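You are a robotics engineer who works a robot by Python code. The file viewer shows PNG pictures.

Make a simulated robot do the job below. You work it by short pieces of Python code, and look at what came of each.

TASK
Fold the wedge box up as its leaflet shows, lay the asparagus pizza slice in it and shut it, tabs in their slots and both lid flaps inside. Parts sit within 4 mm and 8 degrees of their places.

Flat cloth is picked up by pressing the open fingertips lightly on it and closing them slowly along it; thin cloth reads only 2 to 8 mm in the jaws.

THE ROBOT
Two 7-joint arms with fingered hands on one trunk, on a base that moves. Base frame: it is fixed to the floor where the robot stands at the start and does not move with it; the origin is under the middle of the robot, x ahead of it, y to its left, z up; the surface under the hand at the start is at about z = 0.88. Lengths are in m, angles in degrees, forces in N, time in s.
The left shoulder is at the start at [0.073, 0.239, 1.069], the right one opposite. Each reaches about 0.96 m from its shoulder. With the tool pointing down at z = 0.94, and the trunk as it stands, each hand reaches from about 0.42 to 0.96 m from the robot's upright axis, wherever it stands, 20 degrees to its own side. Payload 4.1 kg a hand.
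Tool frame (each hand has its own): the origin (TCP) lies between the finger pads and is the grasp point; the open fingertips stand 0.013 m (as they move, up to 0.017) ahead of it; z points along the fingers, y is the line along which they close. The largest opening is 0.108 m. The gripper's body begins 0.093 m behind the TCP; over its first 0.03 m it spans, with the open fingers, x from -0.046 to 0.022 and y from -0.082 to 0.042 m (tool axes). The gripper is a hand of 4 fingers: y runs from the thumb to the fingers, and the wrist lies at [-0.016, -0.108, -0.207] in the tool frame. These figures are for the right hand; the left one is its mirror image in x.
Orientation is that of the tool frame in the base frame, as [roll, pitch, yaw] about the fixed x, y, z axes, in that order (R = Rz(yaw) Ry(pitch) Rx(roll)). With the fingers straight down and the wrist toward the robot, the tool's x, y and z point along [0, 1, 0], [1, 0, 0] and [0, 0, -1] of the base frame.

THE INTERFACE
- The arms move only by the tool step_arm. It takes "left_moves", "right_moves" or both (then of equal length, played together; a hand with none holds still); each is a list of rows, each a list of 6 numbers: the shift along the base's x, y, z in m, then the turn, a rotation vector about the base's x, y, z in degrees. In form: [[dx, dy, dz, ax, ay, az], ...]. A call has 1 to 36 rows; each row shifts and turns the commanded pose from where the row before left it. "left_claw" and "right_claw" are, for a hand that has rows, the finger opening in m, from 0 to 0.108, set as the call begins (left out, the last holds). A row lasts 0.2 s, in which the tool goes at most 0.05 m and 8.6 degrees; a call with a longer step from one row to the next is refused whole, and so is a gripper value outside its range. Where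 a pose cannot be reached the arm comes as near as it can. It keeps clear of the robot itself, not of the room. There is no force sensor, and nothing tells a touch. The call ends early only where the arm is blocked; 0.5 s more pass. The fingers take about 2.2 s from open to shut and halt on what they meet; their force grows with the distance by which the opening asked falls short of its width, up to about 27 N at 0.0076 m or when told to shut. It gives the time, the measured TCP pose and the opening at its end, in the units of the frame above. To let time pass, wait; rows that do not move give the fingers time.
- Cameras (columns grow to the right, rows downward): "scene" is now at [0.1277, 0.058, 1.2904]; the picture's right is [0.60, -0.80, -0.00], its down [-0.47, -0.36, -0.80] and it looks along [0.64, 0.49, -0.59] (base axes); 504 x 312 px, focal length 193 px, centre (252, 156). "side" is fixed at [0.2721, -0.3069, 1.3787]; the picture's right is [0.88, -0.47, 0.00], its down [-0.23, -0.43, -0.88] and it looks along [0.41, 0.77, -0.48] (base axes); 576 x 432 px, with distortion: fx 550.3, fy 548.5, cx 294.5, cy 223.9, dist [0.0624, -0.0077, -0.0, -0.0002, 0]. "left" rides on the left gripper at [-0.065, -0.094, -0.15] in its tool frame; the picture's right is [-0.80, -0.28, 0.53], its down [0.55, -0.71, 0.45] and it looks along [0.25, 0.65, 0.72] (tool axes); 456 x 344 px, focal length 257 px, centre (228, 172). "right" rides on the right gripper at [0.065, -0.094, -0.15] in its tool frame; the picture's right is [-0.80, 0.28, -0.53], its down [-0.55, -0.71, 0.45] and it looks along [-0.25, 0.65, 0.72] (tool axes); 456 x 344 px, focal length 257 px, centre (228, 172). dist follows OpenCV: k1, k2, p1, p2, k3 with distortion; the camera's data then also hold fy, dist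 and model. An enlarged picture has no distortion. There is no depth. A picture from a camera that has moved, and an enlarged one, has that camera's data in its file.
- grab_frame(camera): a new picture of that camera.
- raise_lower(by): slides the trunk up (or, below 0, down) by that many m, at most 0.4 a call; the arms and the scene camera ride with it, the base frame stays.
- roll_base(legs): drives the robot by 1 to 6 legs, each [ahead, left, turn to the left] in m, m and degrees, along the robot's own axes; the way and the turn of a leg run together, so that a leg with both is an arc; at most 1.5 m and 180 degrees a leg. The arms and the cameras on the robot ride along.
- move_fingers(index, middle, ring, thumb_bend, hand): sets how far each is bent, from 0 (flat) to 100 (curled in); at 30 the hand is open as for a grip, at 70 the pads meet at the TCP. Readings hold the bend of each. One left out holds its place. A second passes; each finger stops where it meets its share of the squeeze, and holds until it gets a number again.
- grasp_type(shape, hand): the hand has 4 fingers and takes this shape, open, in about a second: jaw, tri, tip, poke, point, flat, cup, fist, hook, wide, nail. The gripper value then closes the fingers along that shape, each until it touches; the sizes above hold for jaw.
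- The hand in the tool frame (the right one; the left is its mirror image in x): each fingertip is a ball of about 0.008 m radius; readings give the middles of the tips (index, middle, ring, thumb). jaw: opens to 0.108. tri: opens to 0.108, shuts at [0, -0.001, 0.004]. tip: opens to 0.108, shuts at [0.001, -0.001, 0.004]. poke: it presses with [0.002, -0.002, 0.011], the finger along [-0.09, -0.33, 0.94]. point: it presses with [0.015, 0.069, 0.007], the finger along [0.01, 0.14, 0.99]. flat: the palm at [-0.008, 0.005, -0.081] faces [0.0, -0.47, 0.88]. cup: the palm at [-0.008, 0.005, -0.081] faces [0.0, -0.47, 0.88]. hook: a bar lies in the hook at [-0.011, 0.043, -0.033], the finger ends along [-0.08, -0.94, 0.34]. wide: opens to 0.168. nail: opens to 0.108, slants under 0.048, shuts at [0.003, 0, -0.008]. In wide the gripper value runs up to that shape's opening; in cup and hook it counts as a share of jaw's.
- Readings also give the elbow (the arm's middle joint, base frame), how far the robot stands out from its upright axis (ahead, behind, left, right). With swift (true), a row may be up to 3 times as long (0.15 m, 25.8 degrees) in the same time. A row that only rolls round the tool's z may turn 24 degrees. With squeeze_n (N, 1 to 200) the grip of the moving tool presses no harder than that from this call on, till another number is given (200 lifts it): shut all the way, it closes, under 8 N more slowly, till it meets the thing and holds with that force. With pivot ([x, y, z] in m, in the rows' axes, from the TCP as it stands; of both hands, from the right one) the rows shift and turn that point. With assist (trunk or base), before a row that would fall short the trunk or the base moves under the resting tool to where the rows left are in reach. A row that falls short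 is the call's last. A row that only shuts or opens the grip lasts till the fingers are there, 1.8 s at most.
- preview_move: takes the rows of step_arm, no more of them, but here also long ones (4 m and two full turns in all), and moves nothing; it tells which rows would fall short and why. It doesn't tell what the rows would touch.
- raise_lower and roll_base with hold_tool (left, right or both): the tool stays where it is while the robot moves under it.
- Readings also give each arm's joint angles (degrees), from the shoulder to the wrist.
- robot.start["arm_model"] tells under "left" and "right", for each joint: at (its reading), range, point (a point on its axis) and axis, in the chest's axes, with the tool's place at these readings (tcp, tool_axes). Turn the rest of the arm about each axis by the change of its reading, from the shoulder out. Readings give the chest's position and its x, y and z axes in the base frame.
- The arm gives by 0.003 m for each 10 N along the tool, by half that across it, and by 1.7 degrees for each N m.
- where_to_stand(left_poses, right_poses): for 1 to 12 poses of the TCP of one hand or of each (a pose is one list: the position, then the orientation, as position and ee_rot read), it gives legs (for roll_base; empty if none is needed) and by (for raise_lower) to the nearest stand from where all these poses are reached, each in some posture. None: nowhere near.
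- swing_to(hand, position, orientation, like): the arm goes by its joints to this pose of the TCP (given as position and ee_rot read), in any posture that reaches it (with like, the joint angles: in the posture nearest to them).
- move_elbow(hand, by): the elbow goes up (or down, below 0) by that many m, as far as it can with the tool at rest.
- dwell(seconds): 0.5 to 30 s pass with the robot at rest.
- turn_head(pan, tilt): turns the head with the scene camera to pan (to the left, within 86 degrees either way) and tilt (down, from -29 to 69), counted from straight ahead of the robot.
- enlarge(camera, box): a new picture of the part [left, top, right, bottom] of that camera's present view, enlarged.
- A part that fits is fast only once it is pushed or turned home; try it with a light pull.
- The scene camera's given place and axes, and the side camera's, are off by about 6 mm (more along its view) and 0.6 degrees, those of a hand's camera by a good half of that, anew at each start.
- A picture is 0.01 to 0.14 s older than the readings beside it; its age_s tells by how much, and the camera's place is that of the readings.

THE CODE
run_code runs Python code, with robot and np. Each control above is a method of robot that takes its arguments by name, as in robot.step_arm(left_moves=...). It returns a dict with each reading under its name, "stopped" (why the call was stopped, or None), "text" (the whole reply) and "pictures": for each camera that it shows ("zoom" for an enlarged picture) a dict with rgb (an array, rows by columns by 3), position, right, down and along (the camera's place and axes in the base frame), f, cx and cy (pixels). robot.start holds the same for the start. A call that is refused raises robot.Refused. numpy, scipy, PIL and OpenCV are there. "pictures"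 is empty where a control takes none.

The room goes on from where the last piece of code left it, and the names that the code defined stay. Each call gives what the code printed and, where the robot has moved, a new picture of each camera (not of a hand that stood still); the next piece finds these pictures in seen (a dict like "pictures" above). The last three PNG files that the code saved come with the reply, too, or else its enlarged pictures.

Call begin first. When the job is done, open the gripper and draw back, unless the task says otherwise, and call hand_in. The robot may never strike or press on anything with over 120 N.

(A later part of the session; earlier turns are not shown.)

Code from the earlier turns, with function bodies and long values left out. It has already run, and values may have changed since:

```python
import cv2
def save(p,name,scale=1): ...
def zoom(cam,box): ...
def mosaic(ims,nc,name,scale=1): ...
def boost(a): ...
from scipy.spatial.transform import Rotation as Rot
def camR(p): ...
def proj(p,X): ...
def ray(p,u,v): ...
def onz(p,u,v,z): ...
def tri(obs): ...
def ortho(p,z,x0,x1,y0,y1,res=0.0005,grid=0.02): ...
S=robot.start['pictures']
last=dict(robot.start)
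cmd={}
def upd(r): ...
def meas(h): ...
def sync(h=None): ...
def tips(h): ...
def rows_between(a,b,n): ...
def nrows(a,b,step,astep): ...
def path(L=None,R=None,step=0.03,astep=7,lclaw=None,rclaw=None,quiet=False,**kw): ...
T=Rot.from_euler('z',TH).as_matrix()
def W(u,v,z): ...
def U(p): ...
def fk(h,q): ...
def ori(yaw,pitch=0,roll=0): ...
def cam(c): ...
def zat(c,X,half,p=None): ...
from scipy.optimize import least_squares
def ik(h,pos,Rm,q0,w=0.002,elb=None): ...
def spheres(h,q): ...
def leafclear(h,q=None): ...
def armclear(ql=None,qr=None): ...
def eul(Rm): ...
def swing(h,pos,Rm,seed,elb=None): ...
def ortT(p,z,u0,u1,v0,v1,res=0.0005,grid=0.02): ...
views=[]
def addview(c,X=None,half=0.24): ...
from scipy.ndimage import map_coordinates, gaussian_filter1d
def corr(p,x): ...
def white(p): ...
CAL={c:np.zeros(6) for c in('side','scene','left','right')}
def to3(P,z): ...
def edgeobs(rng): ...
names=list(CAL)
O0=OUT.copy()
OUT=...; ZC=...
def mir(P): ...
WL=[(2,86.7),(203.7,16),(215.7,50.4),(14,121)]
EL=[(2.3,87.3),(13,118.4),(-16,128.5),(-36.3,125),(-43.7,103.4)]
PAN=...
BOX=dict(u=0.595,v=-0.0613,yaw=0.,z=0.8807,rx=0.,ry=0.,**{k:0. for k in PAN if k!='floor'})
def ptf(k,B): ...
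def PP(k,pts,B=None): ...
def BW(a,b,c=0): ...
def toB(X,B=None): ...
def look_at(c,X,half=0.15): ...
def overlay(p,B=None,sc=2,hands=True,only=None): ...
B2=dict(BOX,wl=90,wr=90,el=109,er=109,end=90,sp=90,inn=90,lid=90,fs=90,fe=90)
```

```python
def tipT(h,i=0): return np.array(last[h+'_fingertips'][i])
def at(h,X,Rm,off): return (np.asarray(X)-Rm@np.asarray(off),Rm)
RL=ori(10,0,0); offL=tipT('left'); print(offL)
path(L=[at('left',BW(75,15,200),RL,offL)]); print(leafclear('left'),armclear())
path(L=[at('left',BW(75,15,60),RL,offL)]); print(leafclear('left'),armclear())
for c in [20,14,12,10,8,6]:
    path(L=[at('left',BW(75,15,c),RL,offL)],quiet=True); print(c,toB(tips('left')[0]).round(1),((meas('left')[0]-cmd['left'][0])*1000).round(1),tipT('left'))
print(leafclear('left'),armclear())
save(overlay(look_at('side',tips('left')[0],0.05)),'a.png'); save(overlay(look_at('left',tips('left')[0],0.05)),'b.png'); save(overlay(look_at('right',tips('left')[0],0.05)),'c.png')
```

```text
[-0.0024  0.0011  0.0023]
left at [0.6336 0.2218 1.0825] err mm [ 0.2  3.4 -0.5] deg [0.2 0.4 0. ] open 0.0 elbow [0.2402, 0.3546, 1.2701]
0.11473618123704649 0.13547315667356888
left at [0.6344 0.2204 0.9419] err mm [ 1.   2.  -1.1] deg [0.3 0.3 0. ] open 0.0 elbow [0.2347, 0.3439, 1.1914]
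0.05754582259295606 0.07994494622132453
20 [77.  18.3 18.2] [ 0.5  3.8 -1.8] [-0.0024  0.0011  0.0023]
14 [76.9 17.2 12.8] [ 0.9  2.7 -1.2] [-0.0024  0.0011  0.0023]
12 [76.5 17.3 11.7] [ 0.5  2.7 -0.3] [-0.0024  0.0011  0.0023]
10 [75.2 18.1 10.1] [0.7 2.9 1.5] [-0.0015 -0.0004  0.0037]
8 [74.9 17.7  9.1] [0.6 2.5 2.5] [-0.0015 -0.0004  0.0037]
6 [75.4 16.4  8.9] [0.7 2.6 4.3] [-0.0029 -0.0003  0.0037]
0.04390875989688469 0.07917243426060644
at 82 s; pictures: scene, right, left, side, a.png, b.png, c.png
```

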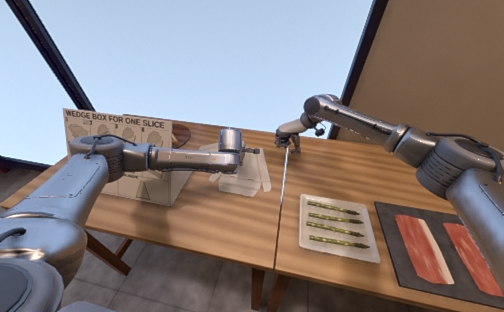

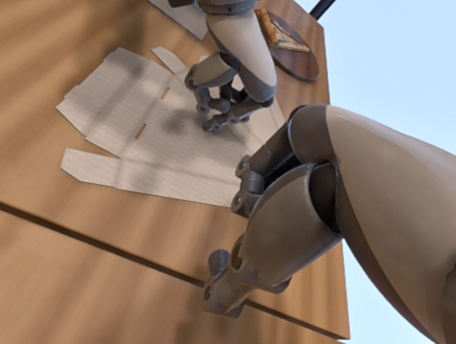

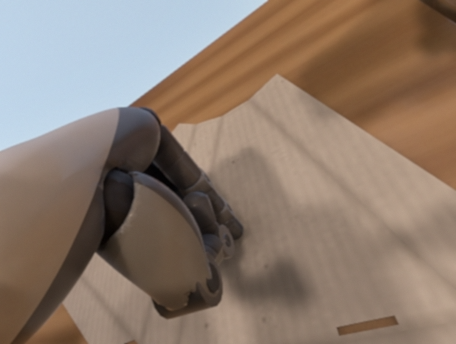

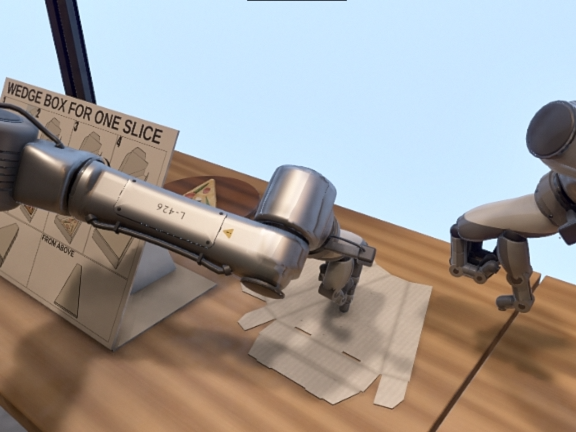

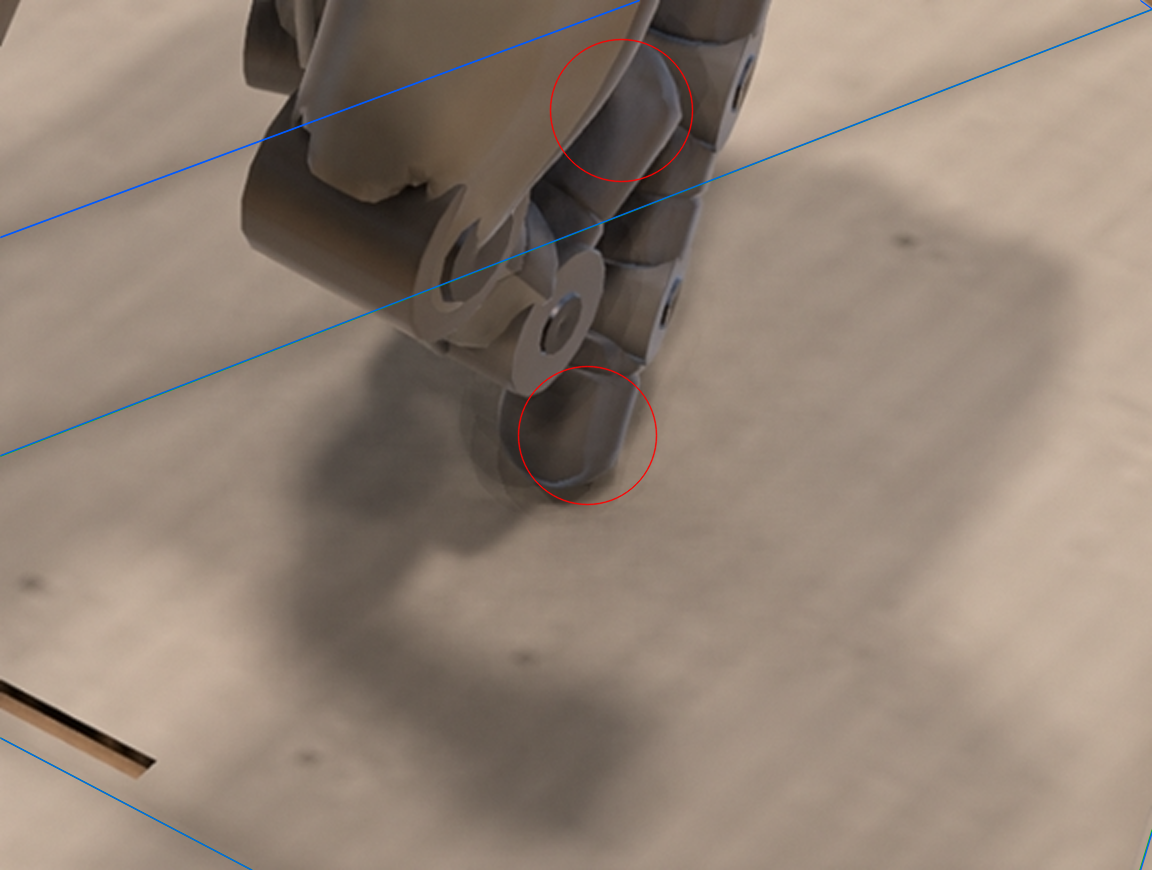

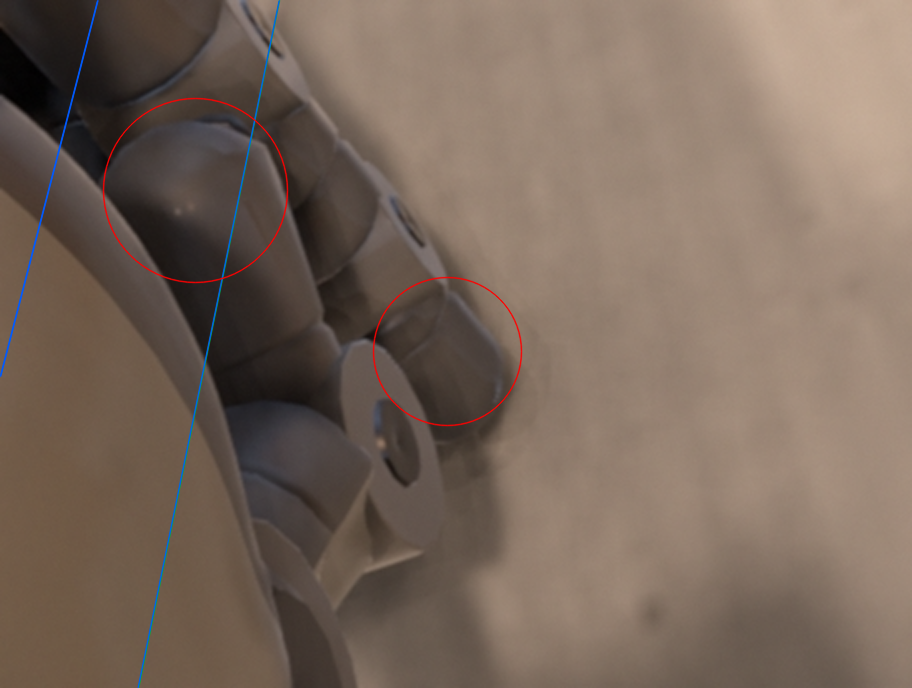

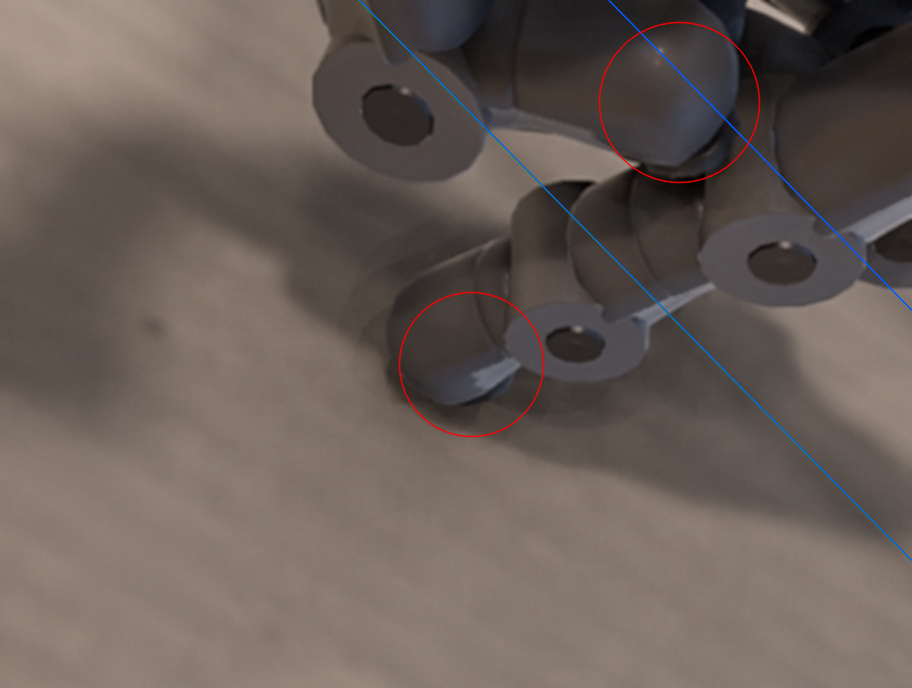

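```python
BOX['z']=0.8815
def sim(h,wps,q=None,other=None):
    q=np.array(last[h+'_joint angles'] if q is None else q,float); cur=cmd[h]; out=[]
    for w in wps:
        n=nrows(cur,w,0.05,15); rv=Rot.from_matrix(w[1]@cur[1].T).as_rotvec()
        for t in np.arange(1,n+1)/n:
            q,e=ik(h,cur[0]+(w[0]-cur[0])*t,Rot.from_rotvec(rv*t).as_matrix()@cur[1],q)
            out.append((e,leafclear(h,q),armclear(**{'q'+h[0]:q,**({} if other is None else {'q'+('l' if h=='right' else 'r'):other})})))
        cur=w
    out=np.array(out); print('sim',h,q.round(0),'err',out[:,0].max().round(2),'leaf',out[:,1].min().round(3),'arms',out[:,2].min().round(3)); return q
def stat(): print('leaf L/R',round(leafclear('left'),3),round(leafclear('right'),3),'arms',round(armclear(),3))
path(L=[at('left',BW(75,15,40),RL,offL)],quiet=True)
r=upd(robot.move_elbow(hand='left',by=0.08)); print(r['stopped'],last['left_joint angles'],last['left_elbow']); stat()
print((meas('left')[0]-cmd['left'][0]))
offL=np.array([-0.002,0.0,0.003])
for o in [ori(10,20),ori(20,20),ori(20,20,-10),ori(0,20,-15)]:
    sim('left',[at('left',BW(40,20,8),o,offL)])
```

```text
None [76.0, 53.3, -97.5, 105.2, 38.2, -61.8, 100.0] [0.2593, 0.3415, 1.2553]
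leaf L/R 0.061 0.341 arms 0.078
[0.0015 0.0025 0.0002]
sim left [  64.   53. -100.  111.    2.  -73.  117.] err 0.0 leaf 0.063 arms 0.117
sim left [  66.   49. -101.  110.    8.  -83.  123.] err 0.0 leaf 0.066 arms 0.105
sim left [ 60.  54. -96. 111.  -0. -74. 126.] err 0.0 leaf 0.062 arms 0.115
sim left [ 50.  61. -85. 106. -11. -42. 117.] err 0.0 leaf 0.038 arms 0.14
at 84 s; pictures: scene, left, side
```

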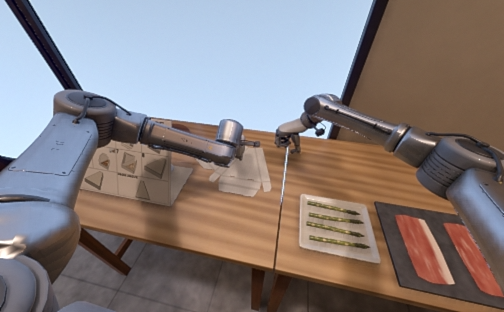

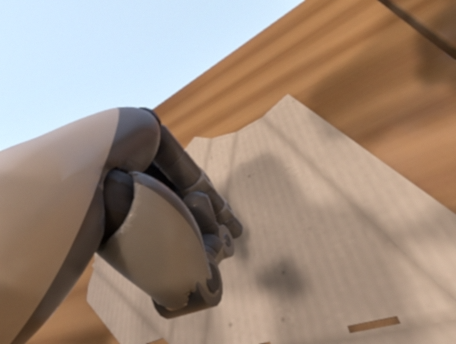

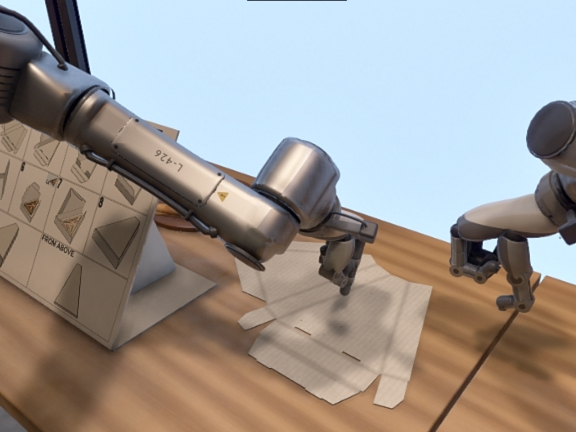

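```python
RL=ori(10,15)
path(L=[at('left',BW(42,20,30),RL,offL),at('left',BW(42,20,6),RL,offL)],step=0.015); stat(); print(toB(tips('left')[0]))
def RW(s,n,c): # right crease coordinates, mm
    return BW(*(np.array([2,-86.7])+s*np.array([0.9437,0.3308])+n*np.array([0.3308,-0.9437])),c)
def toRW(X):
    b=toB(X); d=b[:2]-[2,-86.7]; return np.array([d@[0.9437,0.3308],d@[0.3308,-0.9437],b[2]]).round(1)
RR=ori(95,-8); offR=np.array([-0.0015,-0.032,-0.009])
sim('right',[at('right',RW(130,56,30),RR,offR),at('right',RW(130,0,10),RR,offR)])
path(R=[at('right',RW(130,56,30),RR,offR)]); stat()
for c in [16,13,11,9,7]:
    path(R=[at('right',RW(130,56,c),RR,offR)],quiet=True); print(c,toRW(tips('right')[3]),((meas('right')[0]-cmd['right'][0])*1000).round(1),tipT('right',3))
save(overlay(look_at('side',tips('right')[3],0.05),hands=False),'a.png'); save(overlay(look_at('left',tips('right')[3],0.05),hands=False),'b.png'); save(overlay(look_at('right',tips('right')[3],0.05)),'c.png')
```

```text
left at [0.6024 0.2116 0.8921] err mm [0.9 1.6 1.7] deg [ 0.2 -0.3 -0. ] open 0.0 elbow [0.2295, 0.3507, 1.2036]
leaf L/R 0.066 0.34 arms 0.14
[44.7174 21.0126  7.0056]
sim right [ 80.  -7. -59.  21.  91. -59. -62.] err 3.13 leaf 0.197 arms 0.009
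right at [0.7253 0.1351 0.9226] err mm [ -0.9 -31.7  24.5] deg [ 2.6  1.  -3.4] open 0.0332 elbow [0.5167, -0.1636, 1.2111]
leaf L/R 0.065 0.282 arms 0.08
16 [105.3  77.6  46.2] [ -2.9 -33.2  32.5] [-0.0027 -0.0303 -0.0084]
13 [104.8  78.5  43.2] [ -2.7 -34.1  32.5] [-0.0027 -0.0303 -0.0084]
11 [104.3  77.4  39.6] [ -3.8 -33.7  30.9] [-0.0027 -0.0303 -0.0084]
9 [103.9  77.2  40.5] [ -4.2 -33.8  33.8] [-0.0027 -0.0303 -0.0084]
7 [103.3  78.7  38. ] [ -3.7 -35.3  33.3] [-0.0027 -0.0303 -0.0084]
at 91 s; pictures: scene, right, left, side, a.png, b.png, c.png
```

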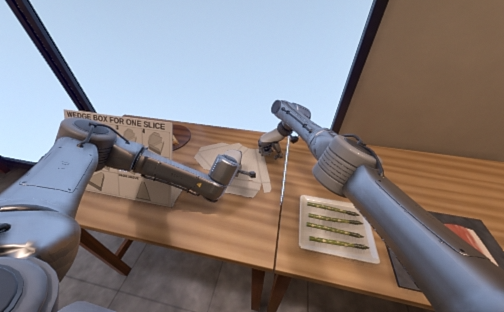

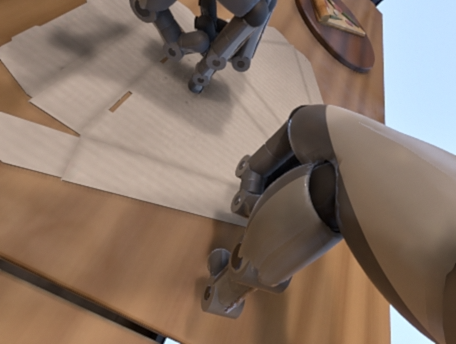

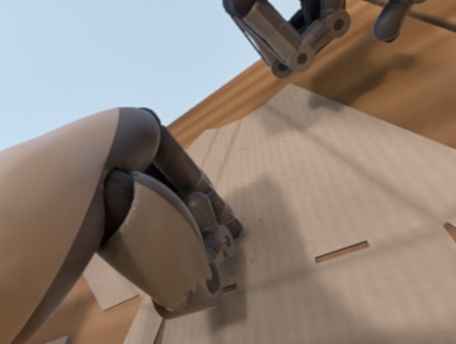

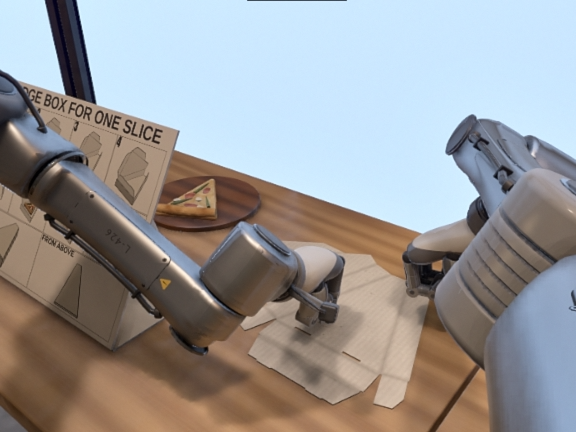

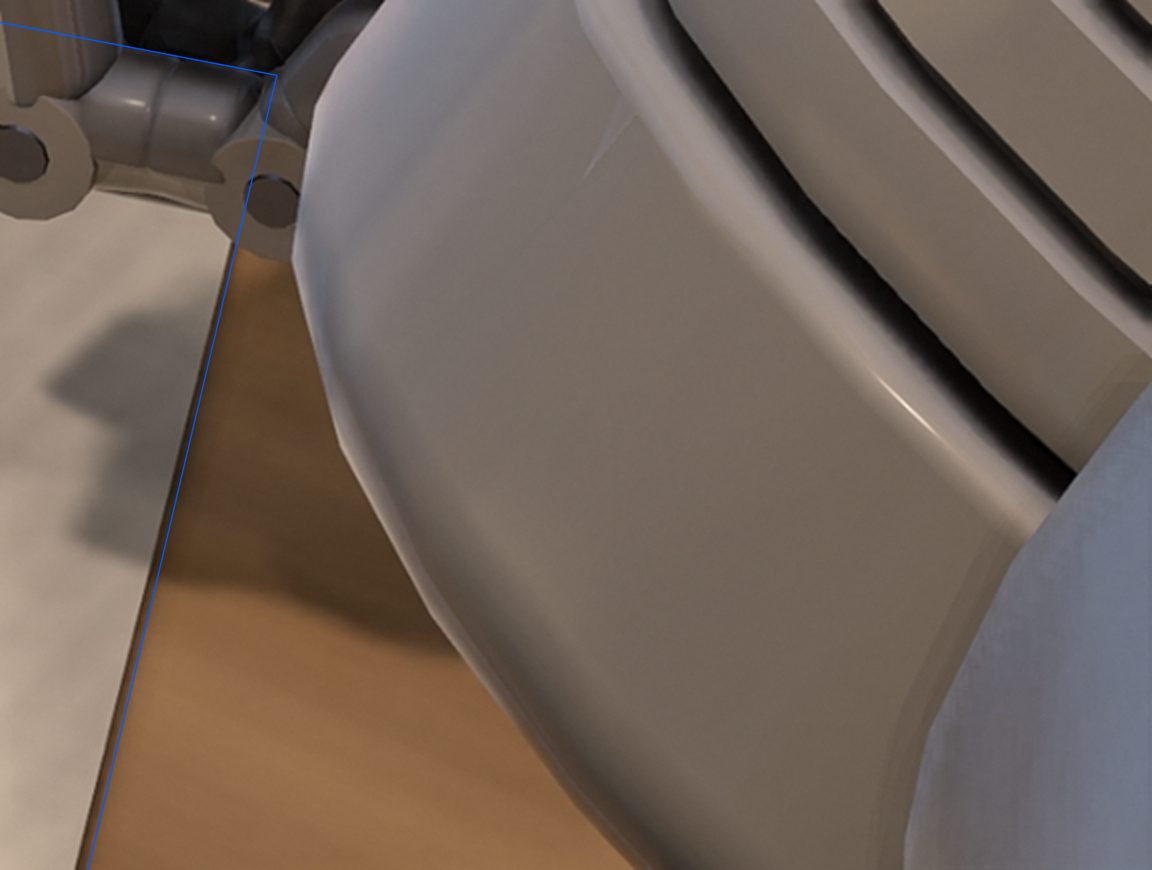

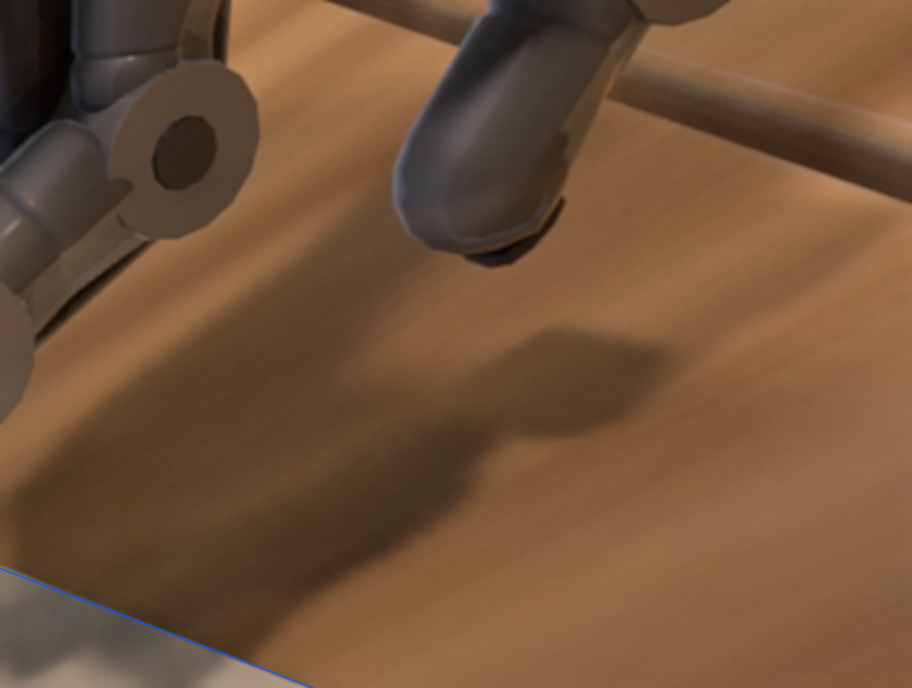

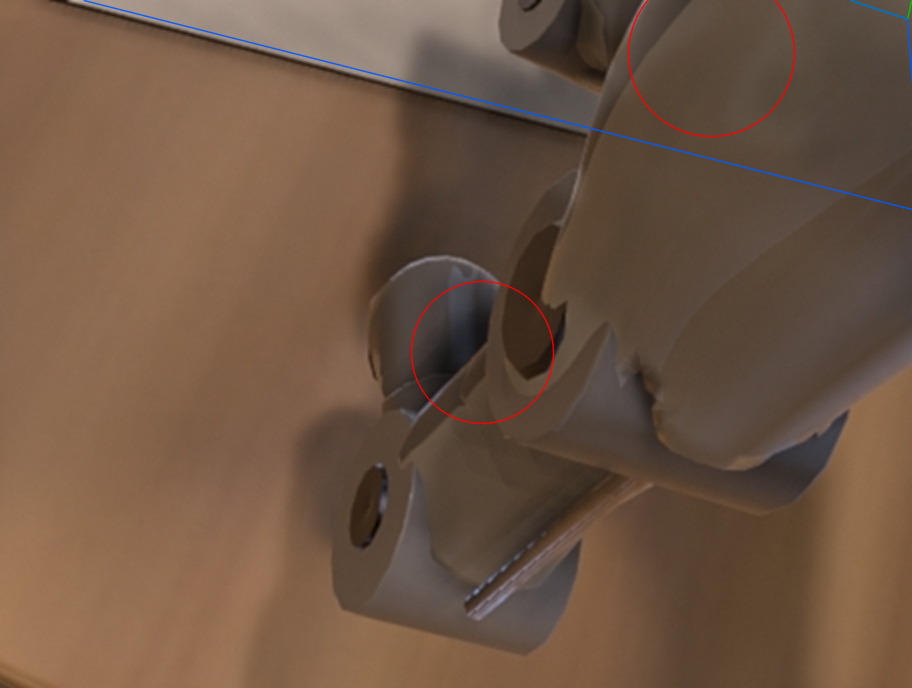

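```python
r=upd(robot.dwell(seconds=0.5)); sync('right')
r=robot.preview_move(right_moves=[[0.05,0.05,0,0,0,0]]*3); print(r['text'])
RR=ori(68,-8)
sim('right',[at('right',RW(110,56,40),RR,offR),at('right',RW(110,56,10),RR,offR),at('right',RW(110,0,10),RR,offR)])
_path=path
def rows_for(h,wps):
    cur=cmd[h]; rows=[]
    for w in wps:
        w=(np.array(w[0],float),np.array(w[1],float)); rows+=rows_between(cur,w,nrows(cur,w,0.3,40)); cur=w
    return rows[:36]
class Short(Exception): pass
def path(L=None,R=None,check=True,**kw):
    if check:
        a={h+'_moves':rows_for(h,w) for h,w in(('left',L),('right',R)) if w}
        for k,v in a.items():
            if np.abs(np.array(v)[:,:3]).sum()>0.012 or np.abs(np.array(v)[:,3:]).sum()>3:
                t=robot.preview_move(**{k:v})['text']
                if not t.startswith('every row is in reach'): raise Short(t)
    r=_path(L=L,R=R,**kw)
    if 'short' in r['text']: print([l for l in r['text'].split('\n') if 'short' in l]); raise Short('fell short')
    if r['stopped']: raise Short(r['stopped'])
    return r
path(R=[at('right',RW(110,56,40),RR,offR)]); stat(); print(last['right_joint angles'])
for c in [18,14,12,10,8]:
    path(R=[at('right',RW(110,56,c),RR,offR)],quiet=True); print(c,toRW(tips('right')[3]),((meas('right')[0]-cmd['right'][0])*1000).round(1),tipT('right',3))
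save(overlay(look_at('side',tips('right')[3],0.05),hands=False),'a.png'); save(overlay(look_at('left',tips('right')[3],0.04),hands=False),'b.png')
```

```text
right hand would fall short: row 1, 2, 3 (row 1: the arm is stretched; short by 0.071 m and 0.0 degrees; no clear posture reaches the last pose from here; it does with the base 0.3 m ahead and 0.0 to the left; with assist the robot looks for a place from which the rows are in reach)
right fingertips at the last pose, as now bent (base frame): [[0.87, 0.272, 0.962], [0.88, 0.286, 0.96], [0.896, 0.291, 0.969], [0.886, 0.255, 0.92]]
sim right [ 80.  -7. -68.  21.  90. -53. -32.] err 0.36 leaf 0.217 arms 0.041
right at [0.7223 0.1569 0.9086] err mm [-2.6 -0.7  0.5] deg [-0.1 -0.2 -0. ] open 0.0332 elbow [0.5362, -0.204, 1.1793]
leaf L/R 0.066 0.272 arms 0.079
[75.8, 5.5, -61.7, 41.3, 80.0, -58.9, -24.3]
18 [110.5  55.   17.2] [-1.5 -0.6  0.1] [-0.0027 -0.0303 -0.0084]
14 [110.5  54.9  12.7] [-1.5 -0.5 -0.4] [-0.0027 -0.0303 -0.0084]
12 [111.9  56.   10.7] [ 0.2 -0.4 -0.4] [-0.0027 -0.0303 -0.0084]
10 [110.2  55.8   8.3] [-1.2 -1.4 -0.8] [-0.0027 -0.0303 -0.0084]
8 [110.6  55.9   8.4] [ 0.2 -0.2  0.4] [-0.0017 -0.0314 -0.0091]
at 96 s; pictures: scene, right, side, a.png, b.png
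```

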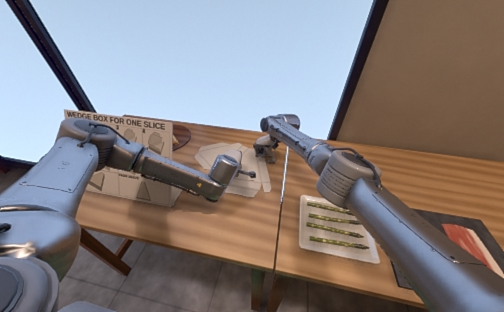

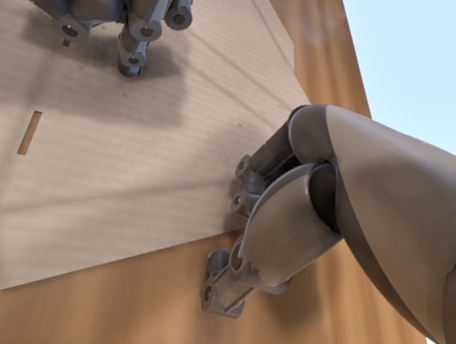

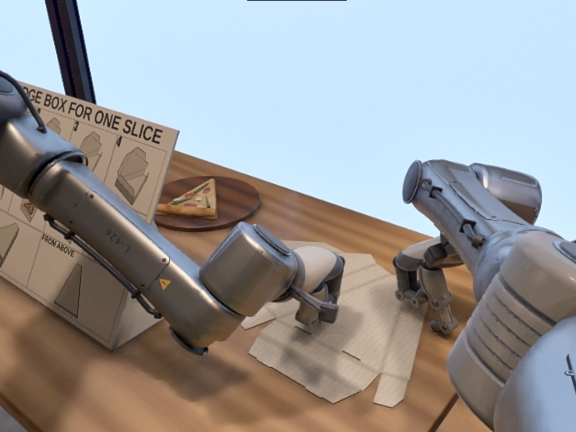

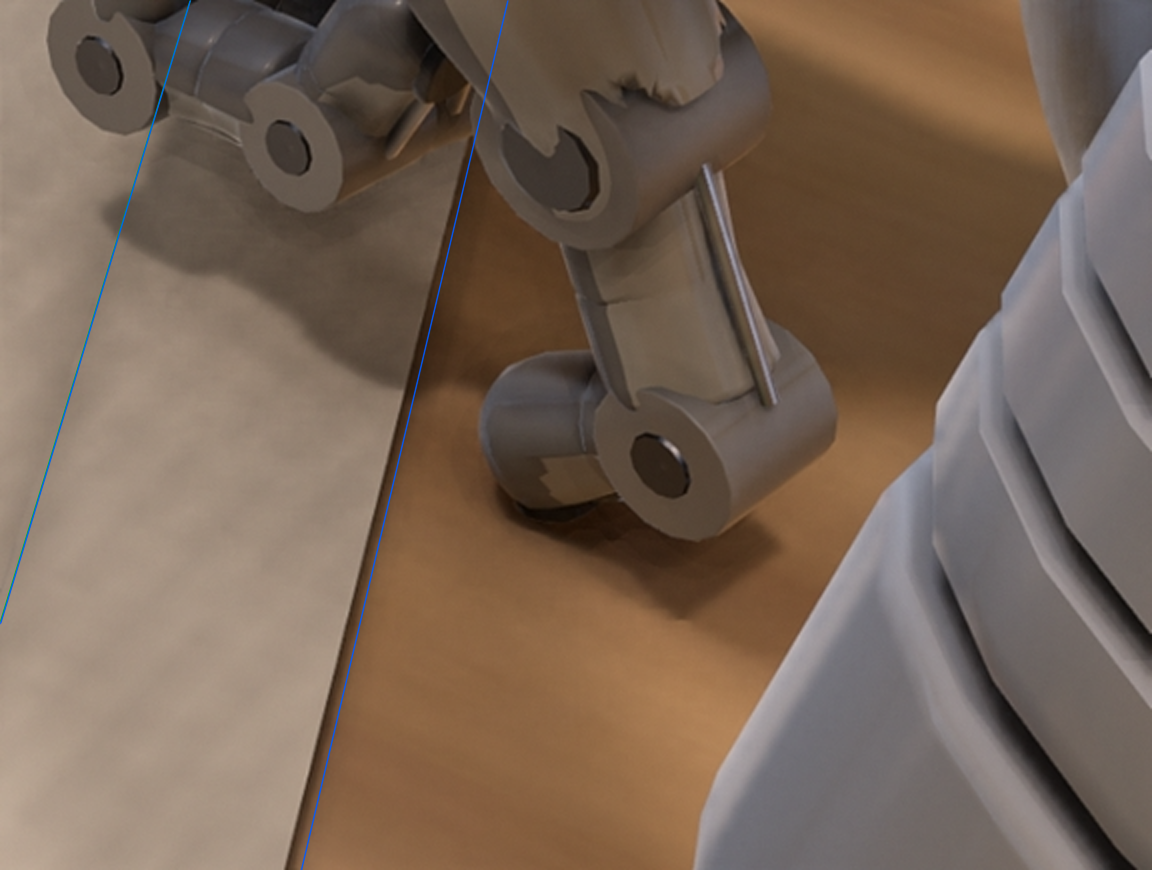

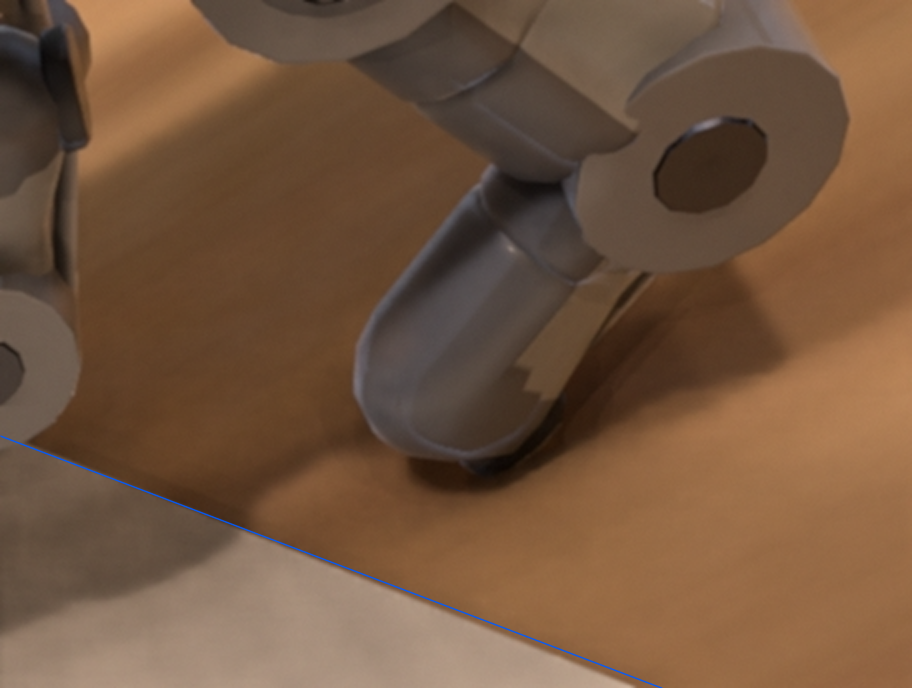

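```python
ims=[]
path(R=[at('right',RW(110,56,6.5),RR,offR)],quiet=True)
for n in [46,42,38,34]:
    path(R=[at('right',RW(110,n,6.5),RR,offR)],quiet=True,step=0.003); print(n,toRW(tips('right')[3]),((meas('right')[0]-cmd['right'][0])*1000).round(1),tipT('right',3))
    ims.append(overlay(look_at('side',RW(110,40,5),0.04),hands=False,sc=1.4))
mosaic(ims,2,'a.png')
```

```text
46 [109.6  46.4   7.4] [-1.1  0.1  1. ] [-0.0025 -0.0328 -0.0086]
42 [110.1  42.7   7.5] [-0.5  0.3  1.1] [-0.0025 -0.0328 -0.0086]
38 [108.8  41.    9.3] [ 0.4 -1.   2. ] [-0.002  -0.0342 -0.0094]
34 [107.4  39.5   8.3] [ 0.9 -2.2  1.3] [-0.0023 -0.0357 -0.0089]
at 100 s; pictures: scene, right, side, a.png
```

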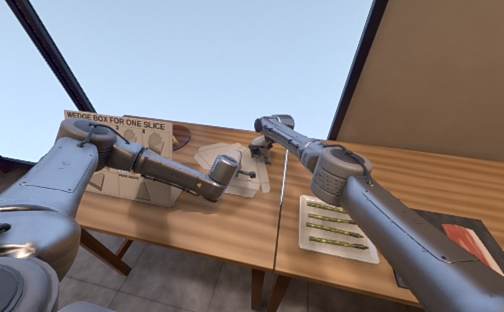

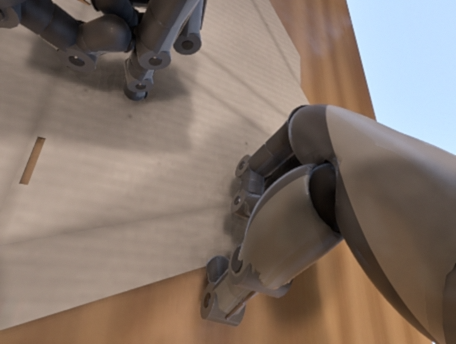

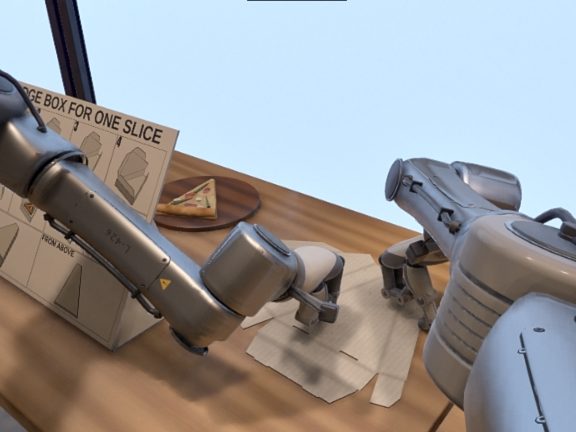

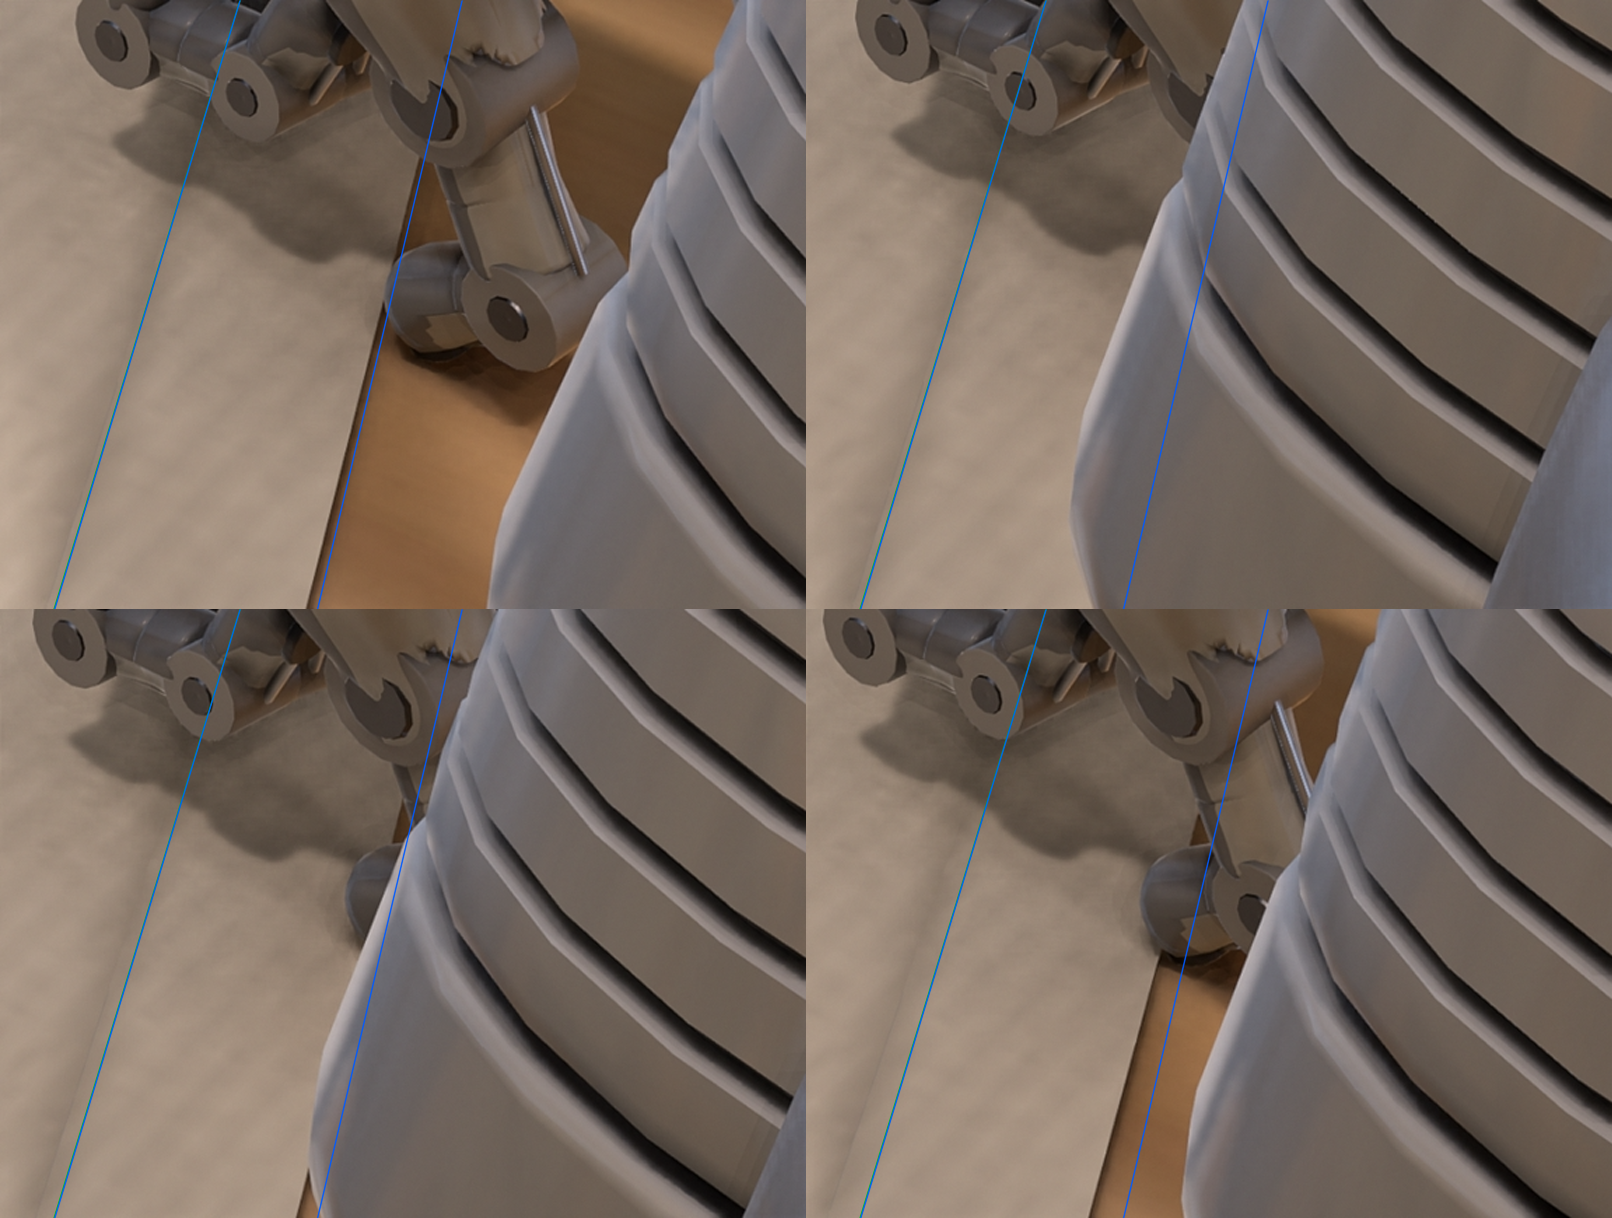

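```python
ims=[look_at('left',RW(110,38,3),0.03)]
for c in [9,12,16]:
    path(R=[at('right',RW(110,34,c),RR,offR)],quiet=True,step=0.002); print(c,toRW(tips('right')[3]),((meas('right')[0]-cmd['right'][0])*1000).round(1),tipT('right',3))
    ims.append(look_at('left',RW(110,38,3),0.03))
mosaic([overlay(p,sc=1.7,hands=False) for p in ims],2,'a.png')
```

```text
9 [108.5  37.8   9.7] [ 0.5 -0.2  0.3] [-0.0023 -0.0357 -0.0089]
12 [106.7  36.8   9.6] [-0.7 -1.  -2.3] [-0.0016 -0.0353 -0.0085]
16 [110.1  33.3  15.8] [-0.9 -0.3 -0.3] [-0.0021 -0.0312 -0.0092]
at 103 s; pictures: scene, right, side, a.png
```

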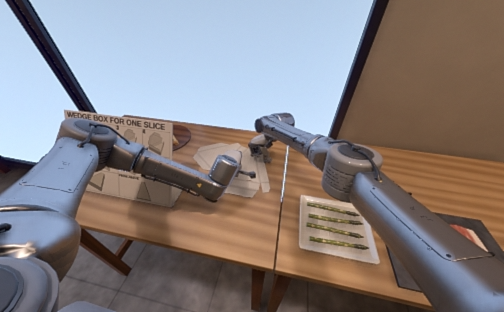

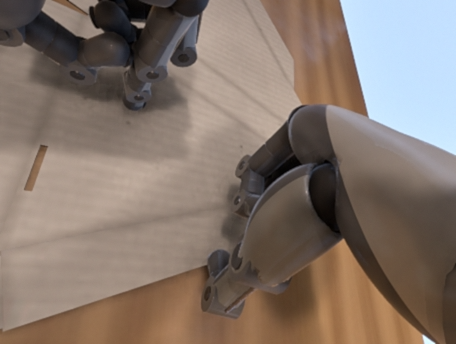

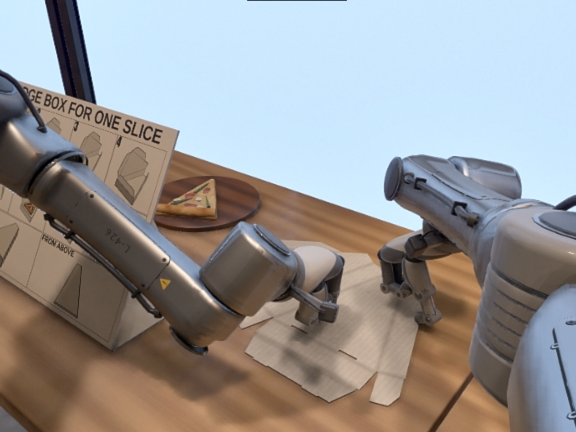

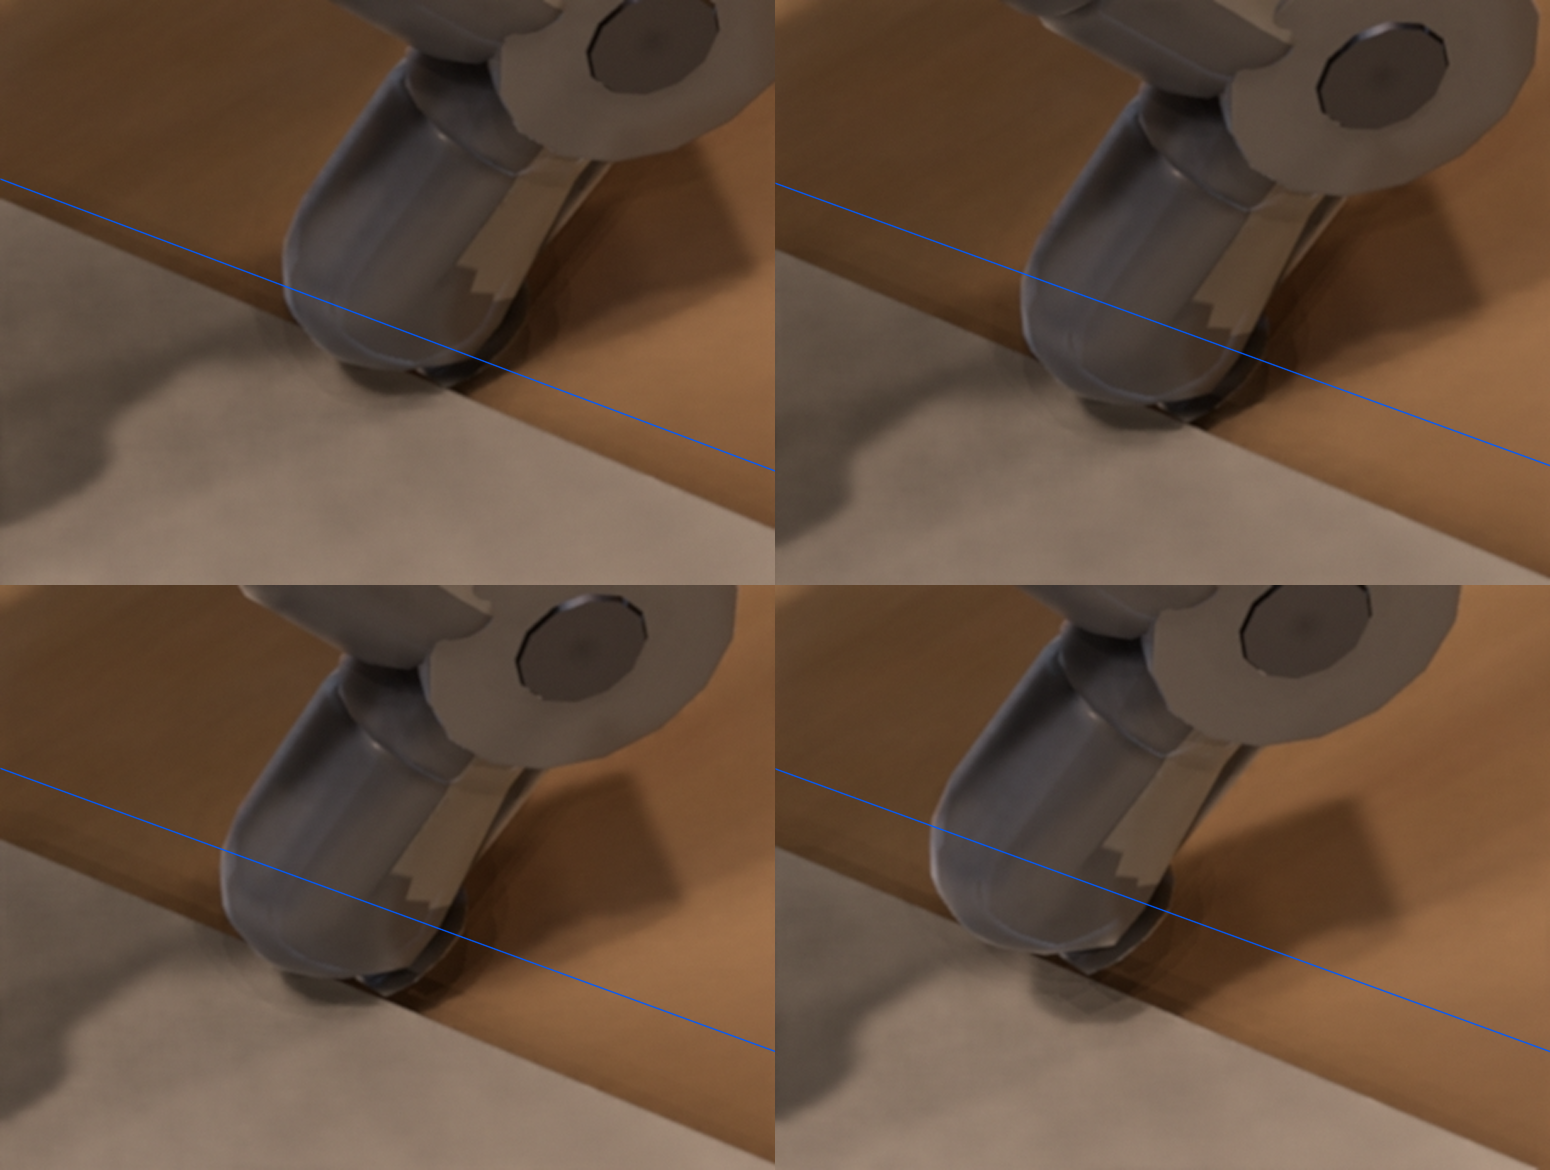

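```python
path(R=[at('right',RW(110,70,120),RR,offR)],quiet=True)
path(L=[at('left',BW(42,20,60),RL,offL),(W(0.58,-0.02,1.15),ori(0,0)),(W(0.55,0.15,1.3),ori(0,0))]); stat()
ps=corr(S['side'],CAL['side']); X=ps['position']+0.42*ps['along']; print(U(X))
xa=-ps['along']; za=ps['down']; Rv=np.array([xa,np.cross(za,xa),za]).T
Rv=Rot.from_matrix(Rv).as_matrix()
q=sim('right',[(W(0.55,-0.2,1.12),ori(90)),(X,Rv)])
path(R=[(W(0.55,-0.2,1.12),ori(90)),(X,Rv)])
upd(robot.grasp_type(shape='nail',hand='right'))
ims=[]
for o in [0.1,0.044,0.02,0.0]:
    path(R=[cmd['right']],rclaw=o,quiet=True); print(o,last['right_fingertips'],last['right_bend'],last['right_opening'])
    ims.append(overlay(look_at('side',meas('right')[0]-0.01*za,0.075 if o>0.05 else 0.05),sc=1.5,only=['floor']))
mosaic(ims,2,'a.png')
```

```text
left at [0.4499 0.3537 1.2993] err mm [ 1.   2.3 -0.7] deg [-0.   0.   0.2] open 0.0 elbow [0.0065, 0.3725, 1.4313]
leaf L/R 0.215 0.291 arms 0.332
[ 0.4169 -0.156   1.1765]
sim right [ 90.  24. -59.  86. 137. -94. -31.] err 0.0 leaf 0.263 arms 0.21
right at [0.4417 0.0167 1.1778] err mm [-3.1 -1.   1.3] deg [-0.1 -0.3 -0.1] open 0.0332 elbow [0.59, -0.2791, 1.3201]
0.1 [[-0.0001, 0.0572, 0.0043], [-0.0093, -0.0041, -0.0509], [-0.027, -0.0076, -0.0608], [-0.0063, -0.0576, 0.0039]] [32.0, 93.0, 95.0, 33.0] 0.1027
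0.044 [[0.0003, 0.0267, -0.008], [-0.0098, -0.0044, -0.0517], [-0.028, -0.0071, -0.0597], [-0.0009, -0.0298, -0.0082]] [62.0, 93.0, 95.0, 30.0] 0.0418
0.02 [[0.0028, 0.0159, -0.0079], [-0.0087, -0.004, -0.0525], [-0.0267, -0.0082, -0.061], [0.001, -0.017, -0.0092]] [71.0, 94.0, 96.0, 31.0] 0.0187
0.0 [[0.004, 0.0035, -0.0079], [-0.0083, -0.0039, -0.0543], [-0.0269, -0.0071, -0.0622], [0.0032, -0.0059, -0.0104]] [74.0, 95.0, 96.0, 30.0] 0.0001
at 120 s; pictures: scene, right, left, side, a.png
```

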